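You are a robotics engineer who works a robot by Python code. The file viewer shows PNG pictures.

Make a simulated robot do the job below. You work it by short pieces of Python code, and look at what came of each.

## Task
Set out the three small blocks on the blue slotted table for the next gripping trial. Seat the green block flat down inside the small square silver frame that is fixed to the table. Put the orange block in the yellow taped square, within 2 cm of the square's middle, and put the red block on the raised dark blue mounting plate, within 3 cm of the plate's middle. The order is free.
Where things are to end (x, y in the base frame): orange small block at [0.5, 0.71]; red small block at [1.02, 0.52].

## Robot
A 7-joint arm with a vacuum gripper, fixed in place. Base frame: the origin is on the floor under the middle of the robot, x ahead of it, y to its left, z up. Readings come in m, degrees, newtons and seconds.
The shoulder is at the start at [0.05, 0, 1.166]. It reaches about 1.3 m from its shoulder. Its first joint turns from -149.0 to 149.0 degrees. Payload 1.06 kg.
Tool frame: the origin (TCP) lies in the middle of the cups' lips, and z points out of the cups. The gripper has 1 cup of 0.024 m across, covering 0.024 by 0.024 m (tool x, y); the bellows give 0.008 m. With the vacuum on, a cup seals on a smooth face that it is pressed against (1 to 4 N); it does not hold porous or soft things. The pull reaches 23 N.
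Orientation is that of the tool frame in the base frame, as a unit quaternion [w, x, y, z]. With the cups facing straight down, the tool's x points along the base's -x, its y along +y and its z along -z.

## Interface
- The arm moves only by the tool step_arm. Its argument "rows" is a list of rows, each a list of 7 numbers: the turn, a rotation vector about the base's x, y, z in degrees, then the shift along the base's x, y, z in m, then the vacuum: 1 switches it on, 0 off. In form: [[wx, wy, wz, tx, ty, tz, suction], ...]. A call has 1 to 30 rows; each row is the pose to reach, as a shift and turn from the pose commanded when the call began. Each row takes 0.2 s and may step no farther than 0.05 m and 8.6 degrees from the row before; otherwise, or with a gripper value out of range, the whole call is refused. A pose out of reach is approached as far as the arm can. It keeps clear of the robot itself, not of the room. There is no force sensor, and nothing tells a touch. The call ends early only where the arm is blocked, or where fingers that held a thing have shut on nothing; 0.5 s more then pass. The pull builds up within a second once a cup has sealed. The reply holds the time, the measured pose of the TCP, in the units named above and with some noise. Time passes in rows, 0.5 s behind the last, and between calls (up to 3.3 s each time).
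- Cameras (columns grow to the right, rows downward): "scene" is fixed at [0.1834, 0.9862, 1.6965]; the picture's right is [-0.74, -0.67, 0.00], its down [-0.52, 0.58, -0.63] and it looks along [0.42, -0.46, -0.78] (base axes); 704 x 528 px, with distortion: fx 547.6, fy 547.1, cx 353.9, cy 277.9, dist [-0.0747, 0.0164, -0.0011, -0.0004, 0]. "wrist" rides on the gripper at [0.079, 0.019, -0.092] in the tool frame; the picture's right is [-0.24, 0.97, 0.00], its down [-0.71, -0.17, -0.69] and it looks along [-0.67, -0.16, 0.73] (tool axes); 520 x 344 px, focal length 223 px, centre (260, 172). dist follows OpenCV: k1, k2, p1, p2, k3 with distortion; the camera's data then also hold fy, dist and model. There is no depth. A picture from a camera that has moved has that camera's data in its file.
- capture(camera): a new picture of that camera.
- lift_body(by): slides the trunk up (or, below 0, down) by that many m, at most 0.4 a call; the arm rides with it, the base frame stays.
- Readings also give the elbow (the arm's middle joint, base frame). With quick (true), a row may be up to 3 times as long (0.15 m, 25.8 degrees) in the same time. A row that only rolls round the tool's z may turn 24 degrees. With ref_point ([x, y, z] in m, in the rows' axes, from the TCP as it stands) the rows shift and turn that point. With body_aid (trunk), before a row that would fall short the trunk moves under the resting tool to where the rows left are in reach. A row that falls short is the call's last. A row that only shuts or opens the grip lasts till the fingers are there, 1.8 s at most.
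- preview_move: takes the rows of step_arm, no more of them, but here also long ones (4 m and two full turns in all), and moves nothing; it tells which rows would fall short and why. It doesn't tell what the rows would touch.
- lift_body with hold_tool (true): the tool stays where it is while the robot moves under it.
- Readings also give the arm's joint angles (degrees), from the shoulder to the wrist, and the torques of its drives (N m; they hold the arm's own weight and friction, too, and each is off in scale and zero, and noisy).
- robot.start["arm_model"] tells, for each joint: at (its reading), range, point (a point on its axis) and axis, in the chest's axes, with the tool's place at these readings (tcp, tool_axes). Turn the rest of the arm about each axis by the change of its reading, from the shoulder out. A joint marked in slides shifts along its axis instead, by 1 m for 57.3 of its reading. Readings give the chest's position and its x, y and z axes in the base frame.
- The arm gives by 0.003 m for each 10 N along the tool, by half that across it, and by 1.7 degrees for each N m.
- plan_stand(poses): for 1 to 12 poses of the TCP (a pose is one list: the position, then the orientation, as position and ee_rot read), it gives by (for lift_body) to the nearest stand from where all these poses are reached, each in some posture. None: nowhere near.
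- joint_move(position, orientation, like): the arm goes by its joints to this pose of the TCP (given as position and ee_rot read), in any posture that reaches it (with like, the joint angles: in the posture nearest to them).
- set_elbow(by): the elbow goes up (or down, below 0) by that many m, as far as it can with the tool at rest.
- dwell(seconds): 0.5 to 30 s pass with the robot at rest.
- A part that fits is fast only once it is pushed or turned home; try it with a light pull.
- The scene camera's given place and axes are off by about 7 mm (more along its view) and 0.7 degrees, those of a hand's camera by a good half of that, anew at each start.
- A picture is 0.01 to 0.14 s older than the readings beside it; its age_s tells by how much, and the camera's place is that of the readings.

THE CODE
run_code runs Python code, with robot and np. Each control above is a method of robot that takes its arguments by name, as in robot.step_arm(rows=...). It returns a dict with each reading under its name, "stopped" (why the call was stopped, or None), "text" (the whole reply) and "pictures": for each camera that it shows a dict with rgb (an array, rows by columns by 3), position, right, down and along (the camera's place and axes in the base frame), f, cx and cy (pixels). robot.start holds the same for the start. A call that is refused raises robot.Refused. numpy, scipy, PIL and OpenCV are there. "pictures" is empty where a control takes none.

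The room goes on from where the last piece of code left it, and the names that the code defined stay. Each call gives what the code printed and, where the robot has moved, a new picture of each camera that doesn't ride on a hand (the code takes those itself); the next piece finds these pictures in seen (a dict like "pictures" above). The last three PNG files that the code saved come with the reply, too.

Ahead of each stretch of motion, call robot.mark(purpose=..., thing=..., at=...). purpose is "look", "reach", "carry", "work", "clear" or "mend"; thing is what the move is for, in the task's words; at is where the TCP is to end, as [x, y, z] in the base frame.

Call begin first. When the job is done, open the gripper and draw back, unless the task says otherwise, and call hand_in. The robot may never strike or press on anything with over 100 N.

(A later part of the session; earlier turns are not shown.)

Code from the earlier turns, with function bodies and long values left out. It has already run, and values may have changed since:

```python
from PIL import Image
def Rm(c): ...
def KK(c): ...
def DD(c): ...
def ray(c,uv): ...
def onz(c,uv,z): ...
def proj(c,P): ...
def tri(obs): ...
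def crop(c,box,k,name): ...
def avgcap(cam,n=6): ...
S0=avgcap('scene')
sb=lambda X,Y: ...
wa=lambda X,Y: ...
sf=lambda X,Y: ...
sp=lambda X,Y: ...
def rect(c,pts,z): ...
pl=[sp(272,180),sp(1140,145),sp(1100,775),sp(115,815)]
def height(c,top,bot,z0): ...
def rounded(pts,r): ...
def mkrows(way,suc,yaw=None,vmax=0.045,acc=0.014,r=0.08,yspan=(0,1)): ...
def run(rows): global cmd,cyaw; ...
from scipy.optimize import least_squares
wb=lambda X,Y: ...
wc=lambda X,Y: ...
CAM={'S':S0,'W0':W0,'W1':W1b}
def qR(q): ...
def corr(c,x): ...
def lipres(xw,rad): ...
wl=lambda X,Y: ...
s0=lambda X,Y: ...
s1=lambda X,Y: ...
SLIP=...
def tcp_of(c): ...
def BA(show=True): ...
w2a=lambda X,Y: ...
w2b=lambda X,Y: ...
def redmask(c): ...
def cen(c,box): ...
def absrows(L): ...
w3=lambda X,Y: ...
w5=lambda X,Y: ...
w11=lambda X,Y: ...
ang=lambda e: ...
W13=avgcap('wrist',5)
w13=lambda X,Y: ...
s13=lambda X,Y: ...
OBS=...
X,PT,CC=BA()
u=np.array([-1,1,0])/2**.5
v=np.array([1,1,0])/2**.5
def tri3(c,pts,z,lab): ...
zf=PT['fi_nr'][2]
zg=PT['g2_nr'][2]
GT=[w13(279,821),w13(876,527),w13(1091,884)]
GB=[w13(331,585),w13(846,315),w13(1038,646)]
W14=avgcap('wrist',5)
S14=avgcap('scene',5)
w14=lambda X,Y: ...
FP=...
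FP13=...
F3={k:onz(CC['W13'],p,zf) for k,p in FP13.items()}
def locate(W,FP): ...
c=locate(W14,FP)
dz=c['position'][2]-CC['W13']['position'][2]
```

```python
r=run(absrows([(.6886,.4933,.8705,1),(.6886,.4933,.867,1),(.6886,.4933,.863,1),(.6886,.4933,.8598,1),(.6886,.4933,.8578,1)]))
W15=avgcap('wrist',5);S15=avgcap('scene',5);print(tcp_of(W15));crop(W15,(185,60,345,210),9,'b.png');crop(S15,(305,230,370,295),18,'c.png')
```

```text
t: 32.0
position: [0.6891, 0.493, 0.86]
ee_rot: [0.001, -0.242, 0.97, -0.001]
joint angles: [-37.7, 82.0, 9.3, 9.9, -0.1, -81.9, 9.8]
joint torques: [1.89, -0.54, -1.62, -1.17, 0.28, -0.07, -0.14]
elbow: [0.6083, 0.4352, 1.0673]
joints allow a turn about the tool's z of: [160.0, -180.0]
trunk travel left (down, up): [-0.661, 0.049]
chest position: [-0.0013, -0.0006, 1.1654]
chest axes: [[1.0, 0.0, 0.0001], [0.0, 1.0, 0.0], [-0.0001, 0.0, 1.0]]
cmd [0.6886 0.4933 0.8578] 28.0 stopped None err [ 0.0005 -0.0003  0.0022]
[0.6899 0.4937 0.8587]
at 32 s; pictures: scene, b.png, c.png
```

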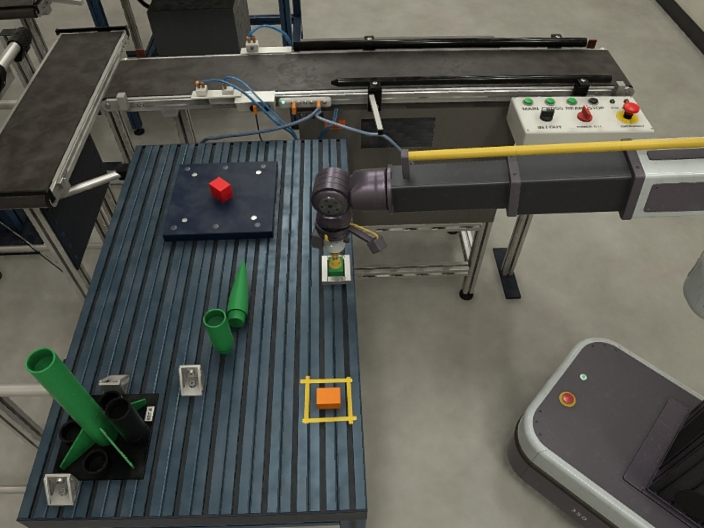

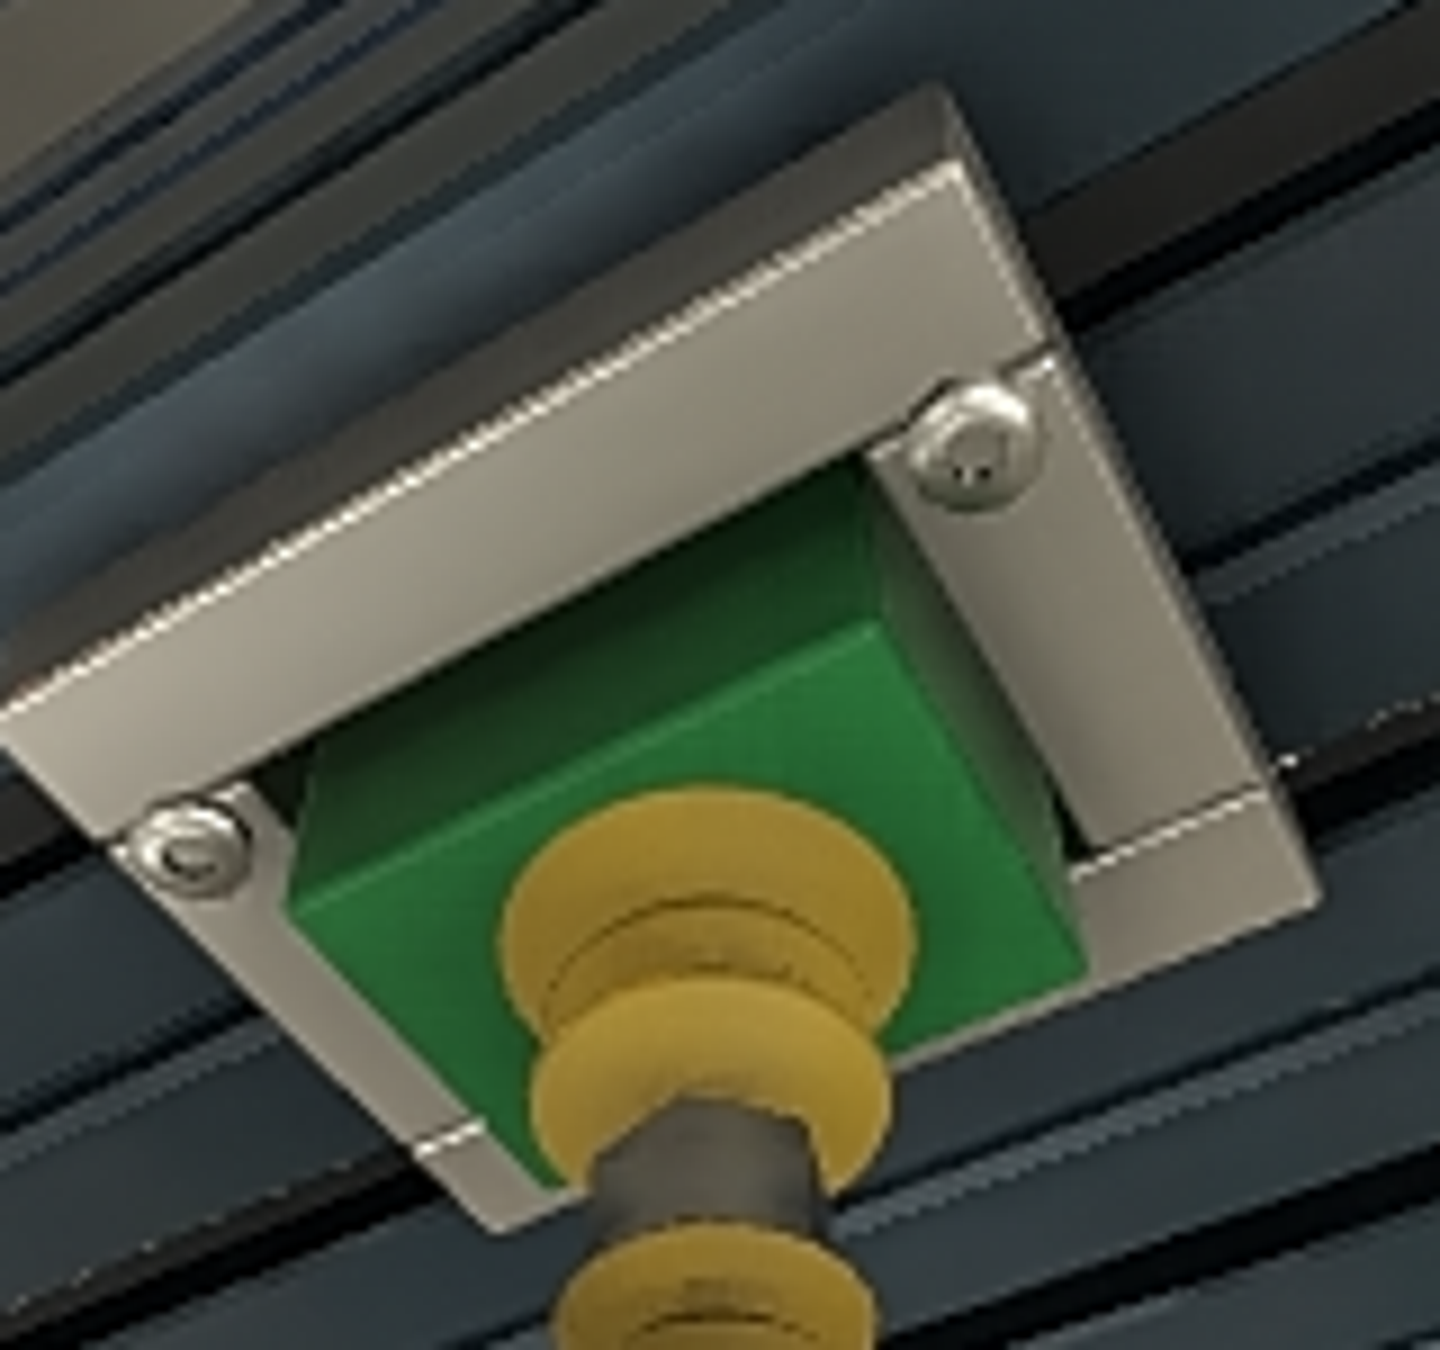

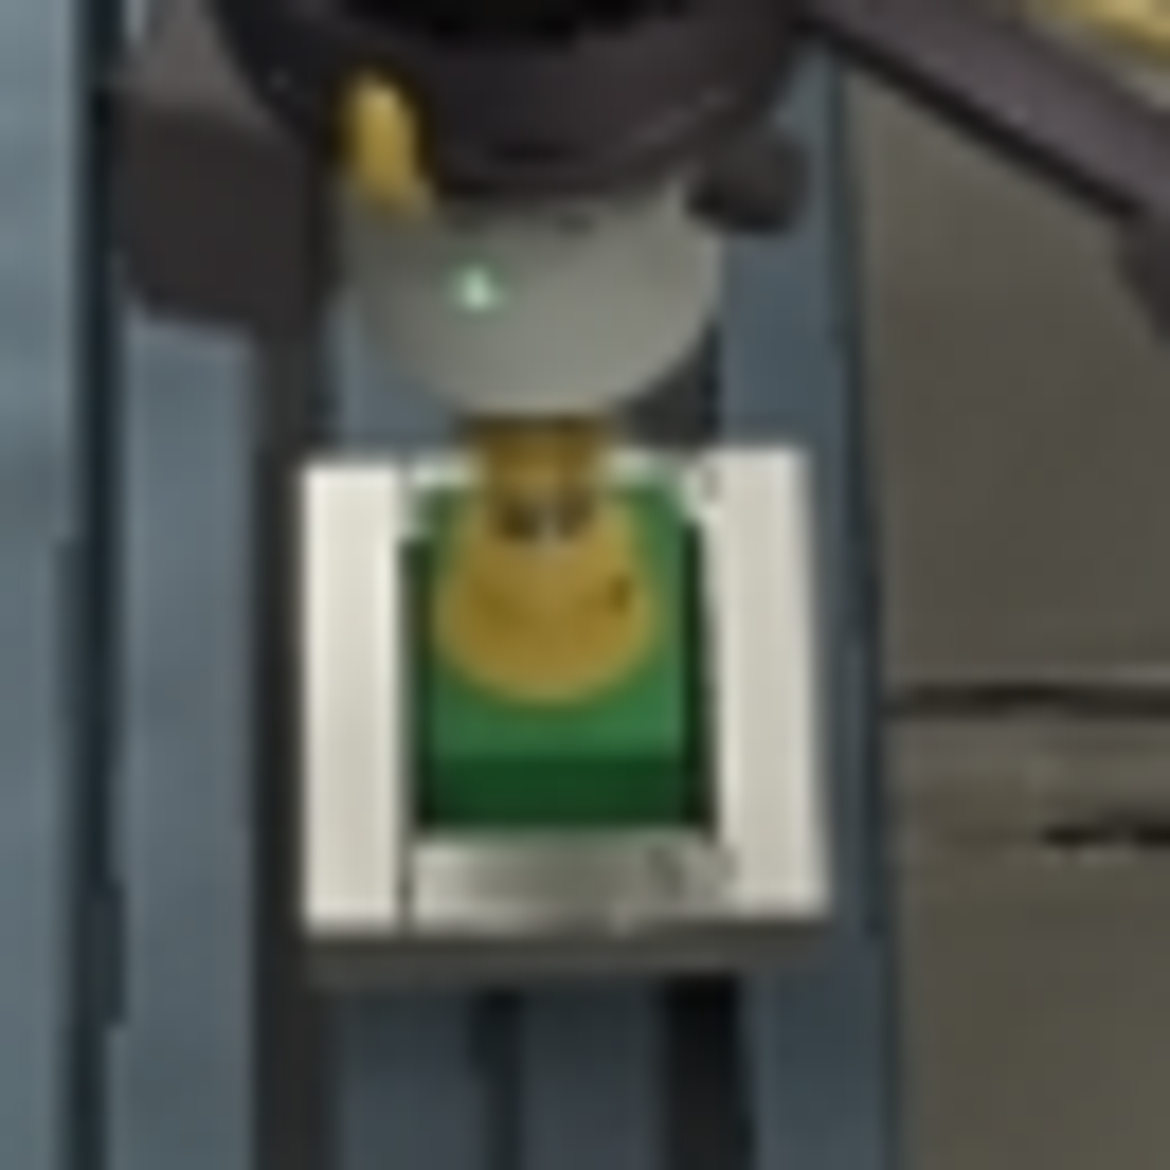

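```python
robot.mark(purpose='clear',thing='green block',at=[.67,.485,.99])
r=run(absrows([(.6886,.4933,.8582,0),(.6886,.4933,.8588,0),(.6886,.4933,.8595,0),(.6886,.4933,.862,0),(.6886,.4933,.870,0),(.6886,.4933,.888,0),(.686,.492,.918,0),(.679,.489,.953,0),(.673,.4862,.978,0),(.67,.485,.99,0)]))
W16=avgcap('wrist',5);S16=avgcap('scene',5);crop(W16,(200,20,330,140),10,'b.png');crop(S16,(305,230,370,295),18,'c.png');crop(S16,(150,150,380,440),5,'a.png')
```

```text
t: 35.0
position: [0.669, 0.4838, 0.9916]
ee_rot: [0.002, -0.242, 0.97, -0.001]
joint angles: [-38.0, 91.4, 8.5, 9.1, -0.1, -91.2, 10.1]
joint torques: [0.57, 20.98, 2.96, 0.27, 0.26, -0.18, -0.16]
elbow: [0.5918, 0.4256, 1.1825]
joints allow a turn about the tool's z of: [160.0, -180.0]
trunk travel left (down, up): [-0.661, 0.049]
chest position: [-0.0012, -0.0004, 1.1653]
chest axes: [[1.0, 0.0, 0.0], [0.0, 1.0, -0.0001], [0.0, 0.0001, 1.0]]
cmd [0.67  0.485 0.99 ] 28.0 stopped None err [-0.001  -0.0012  0.0016]
at 35 s; pictures: scene, b.png, c.png, a.png
```

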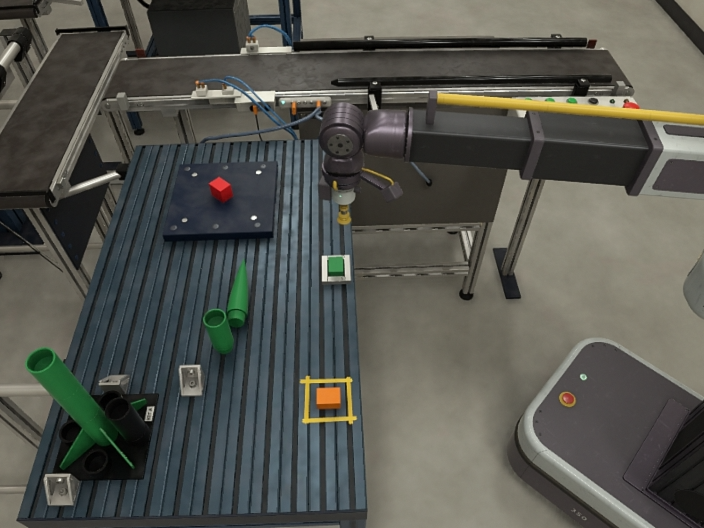

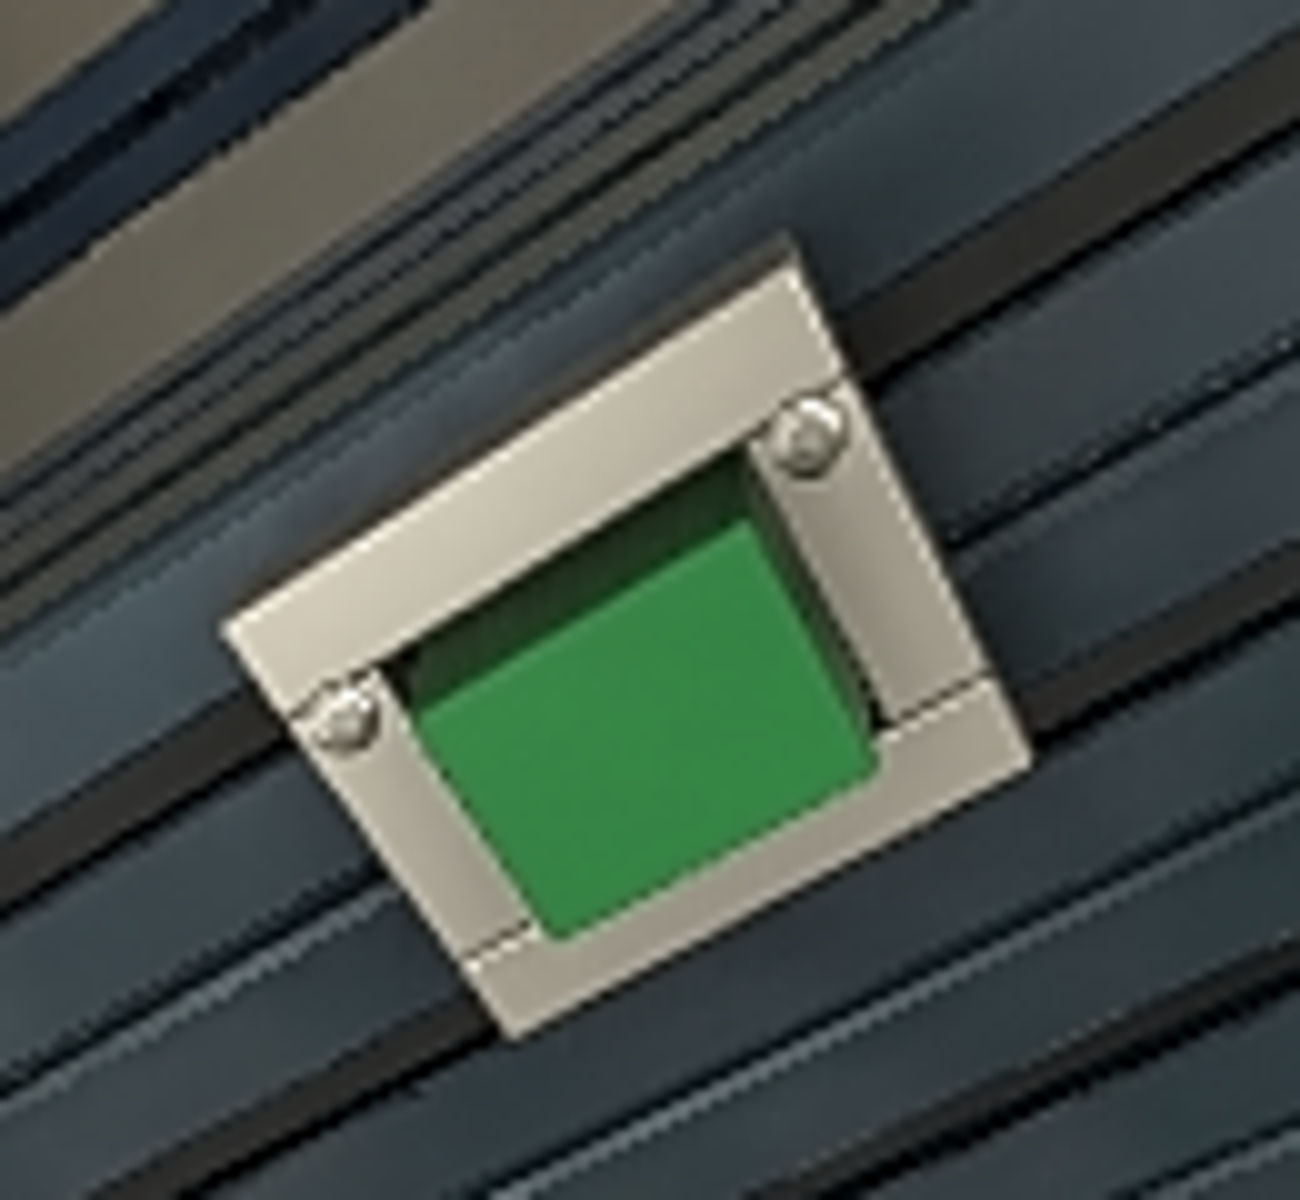

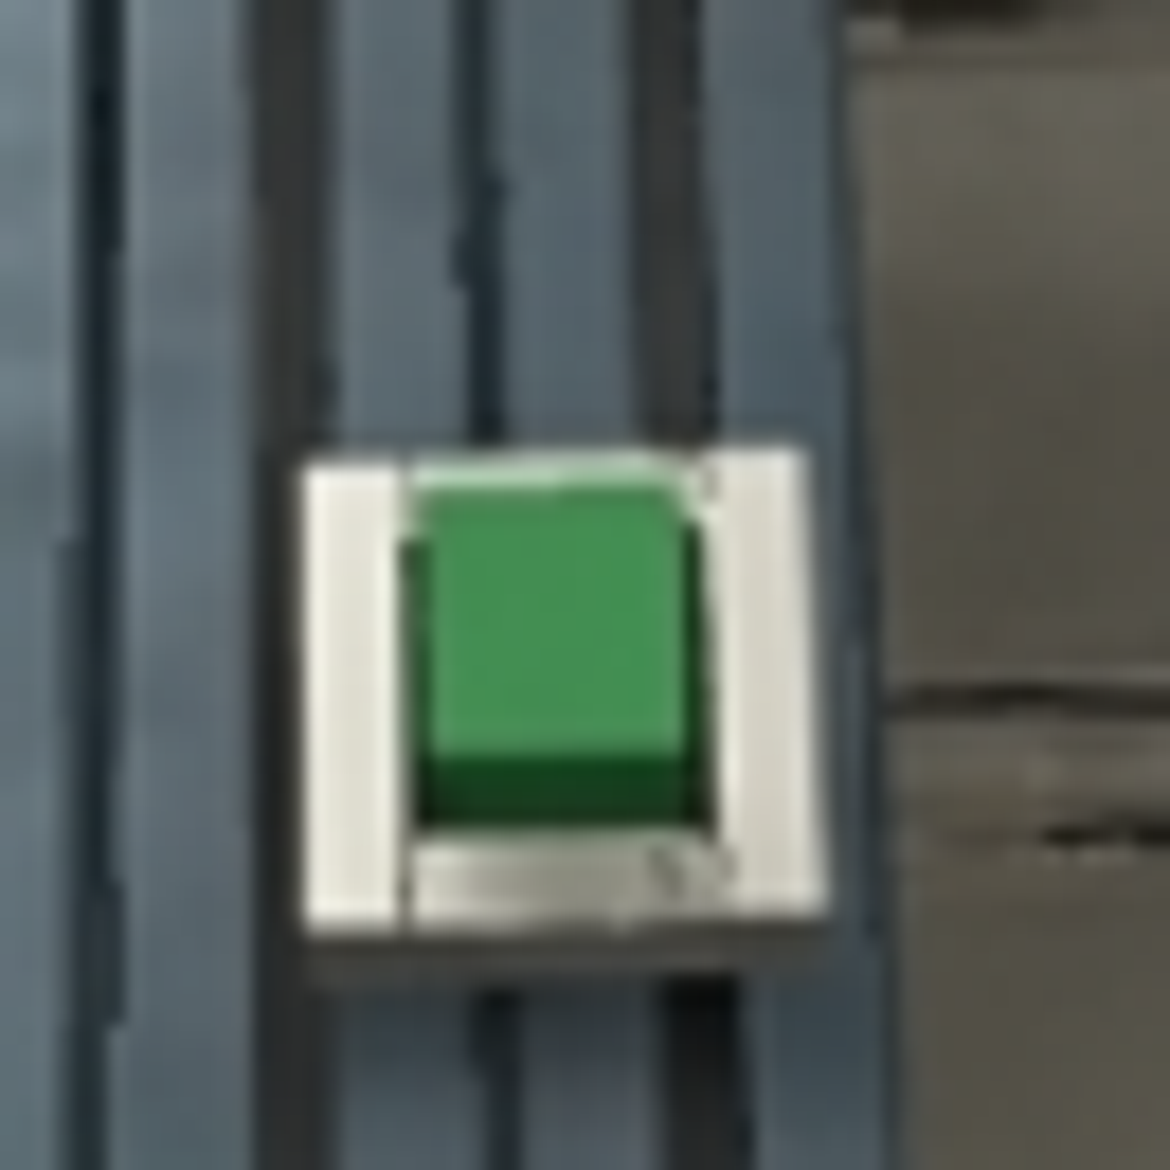

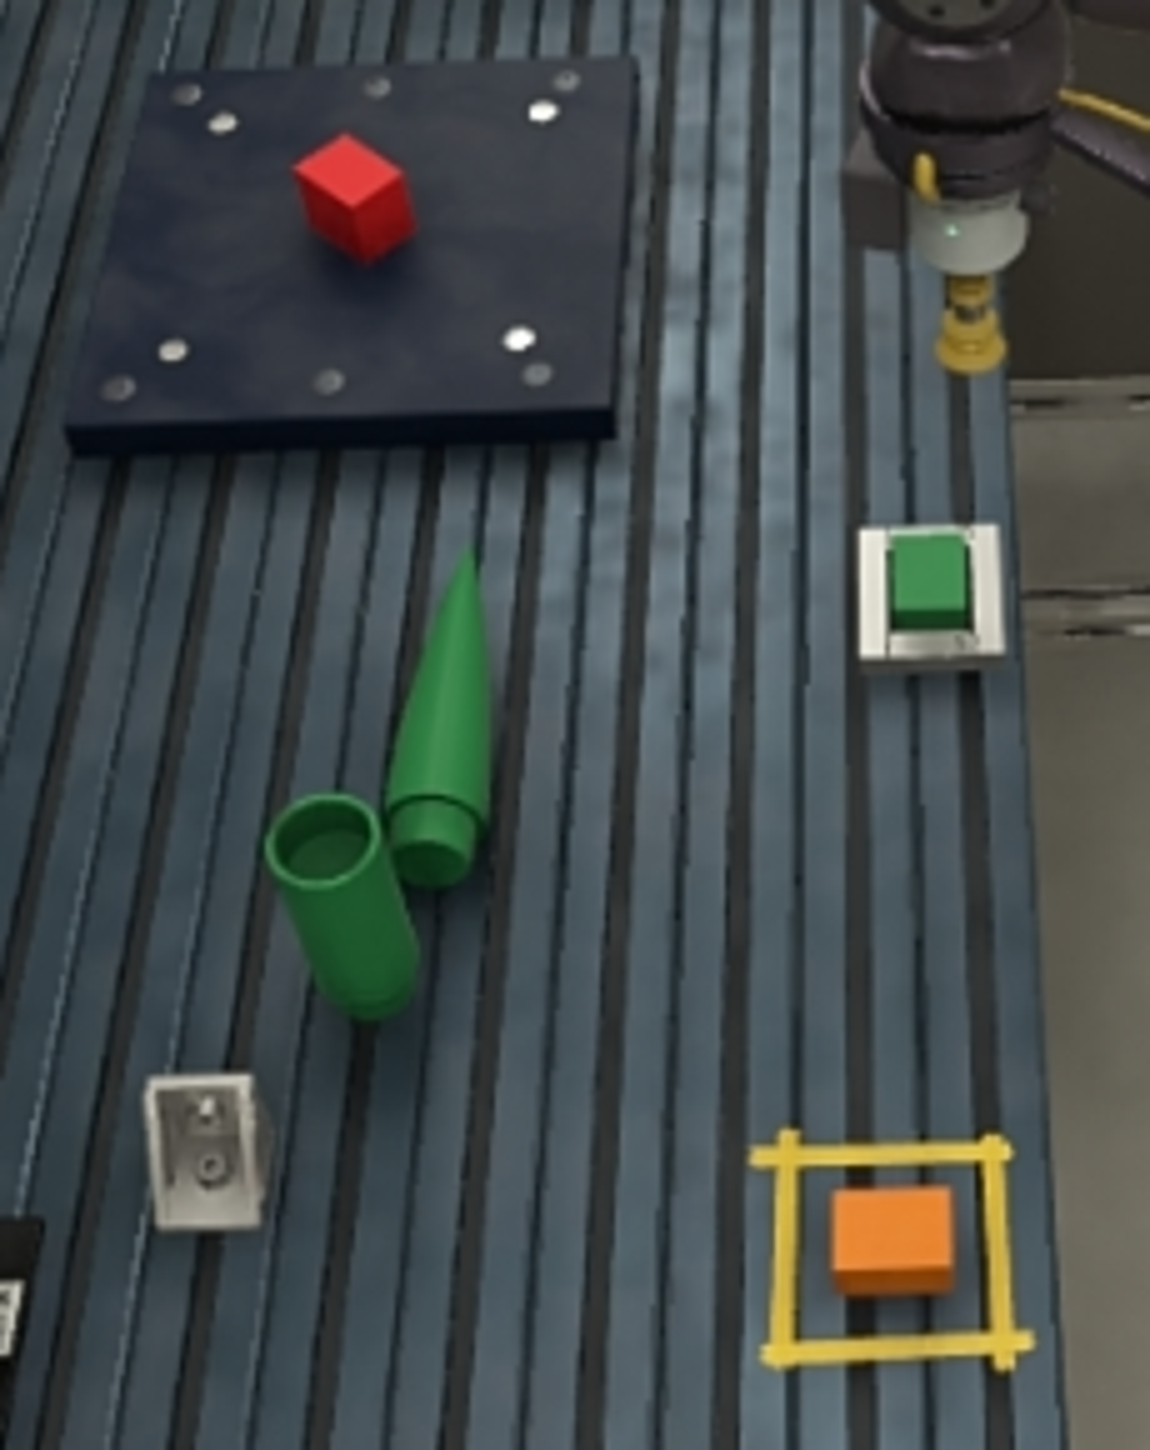

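```python
sa=lambda X,Y:(150+X/5,150+Y/5); w16=lambda X,Y:(200+X/10,20+Y/10)
print('red');rect(CC['S'],[sa(345,132),sa(405,172),sa(351,206),sa(292,168)],.8905);print('plate');rect(CC['S'],pl,.856)
print('orange');rect(CC['S'],[sa(833,1190),sa(951,1186),sa(953,1264),sa(833,1269)],.8535);print('tape',np.mean([v for k,v in PT.items() if k.startswith('tape')],0))
c=corr(W16,X[6:12])
for a,b in [((418,490),(556,947)),((678,482),(413,716)),((688,752),(749,515)),((428,758),(882,770))]: print(tri([(CC['S'],s13(*a)),(c,w16(*b))]))
Image.fromarray(np.clip(abs(S16['rgb'].astype(int)-S0['rgb'])*3,0,255).astype(np.uint8)).save('a.png')
```

```text
red
 c [1.0203 0.5176 0.8905] len [0.0411 0.03   0.0393 0.031 ] ang [-178.5   89.5    3.   -87.1]
plate
 c [1.0177 0.5178 0.856 ] len [0.2305 0.2308 0.2323 0.2309] ang [-134.5  135.5   45.5  -44.9]
orange
 c [0.5012 0.7073 0.8535] len [0.0402 0.0291 0.0401 0.0294] ang [-135.2  134.9   45.3  -45. ]
tape [0.5035 0.7067 0.8334]
(array([0.7147, 0.4893, 0.8577]), [array([-0., -0.]), array([ 0., -0.])])
(array([0.6931, 0.4691, 0.8584]), [array([0.2, 0.1]), array([0. , 0.4])])
(array([0.6657, 0.4965, 0.8578]), [array([0.1, 0.1]), array([0. , 0.3])])
(array([0.686 , 0.517 , 0.8587]), [array([-0., -0.]), array([ 0. , -0.1])])
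at 35 s; pictures: a.png
```

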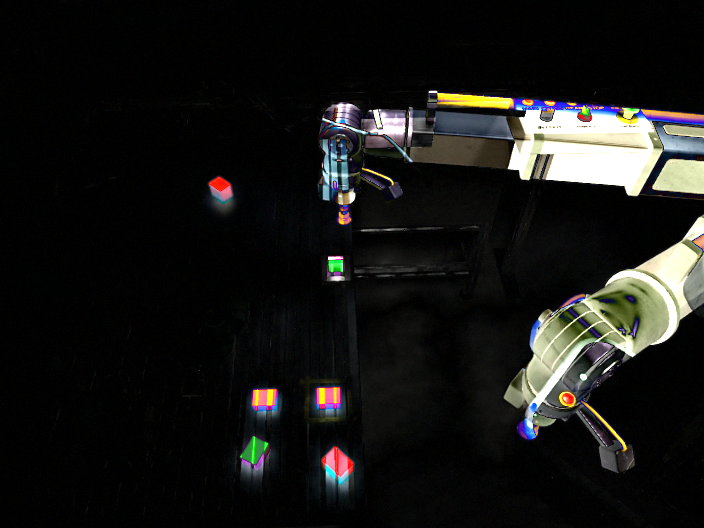

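Request:
hand_in()

```text
Handed in.
```

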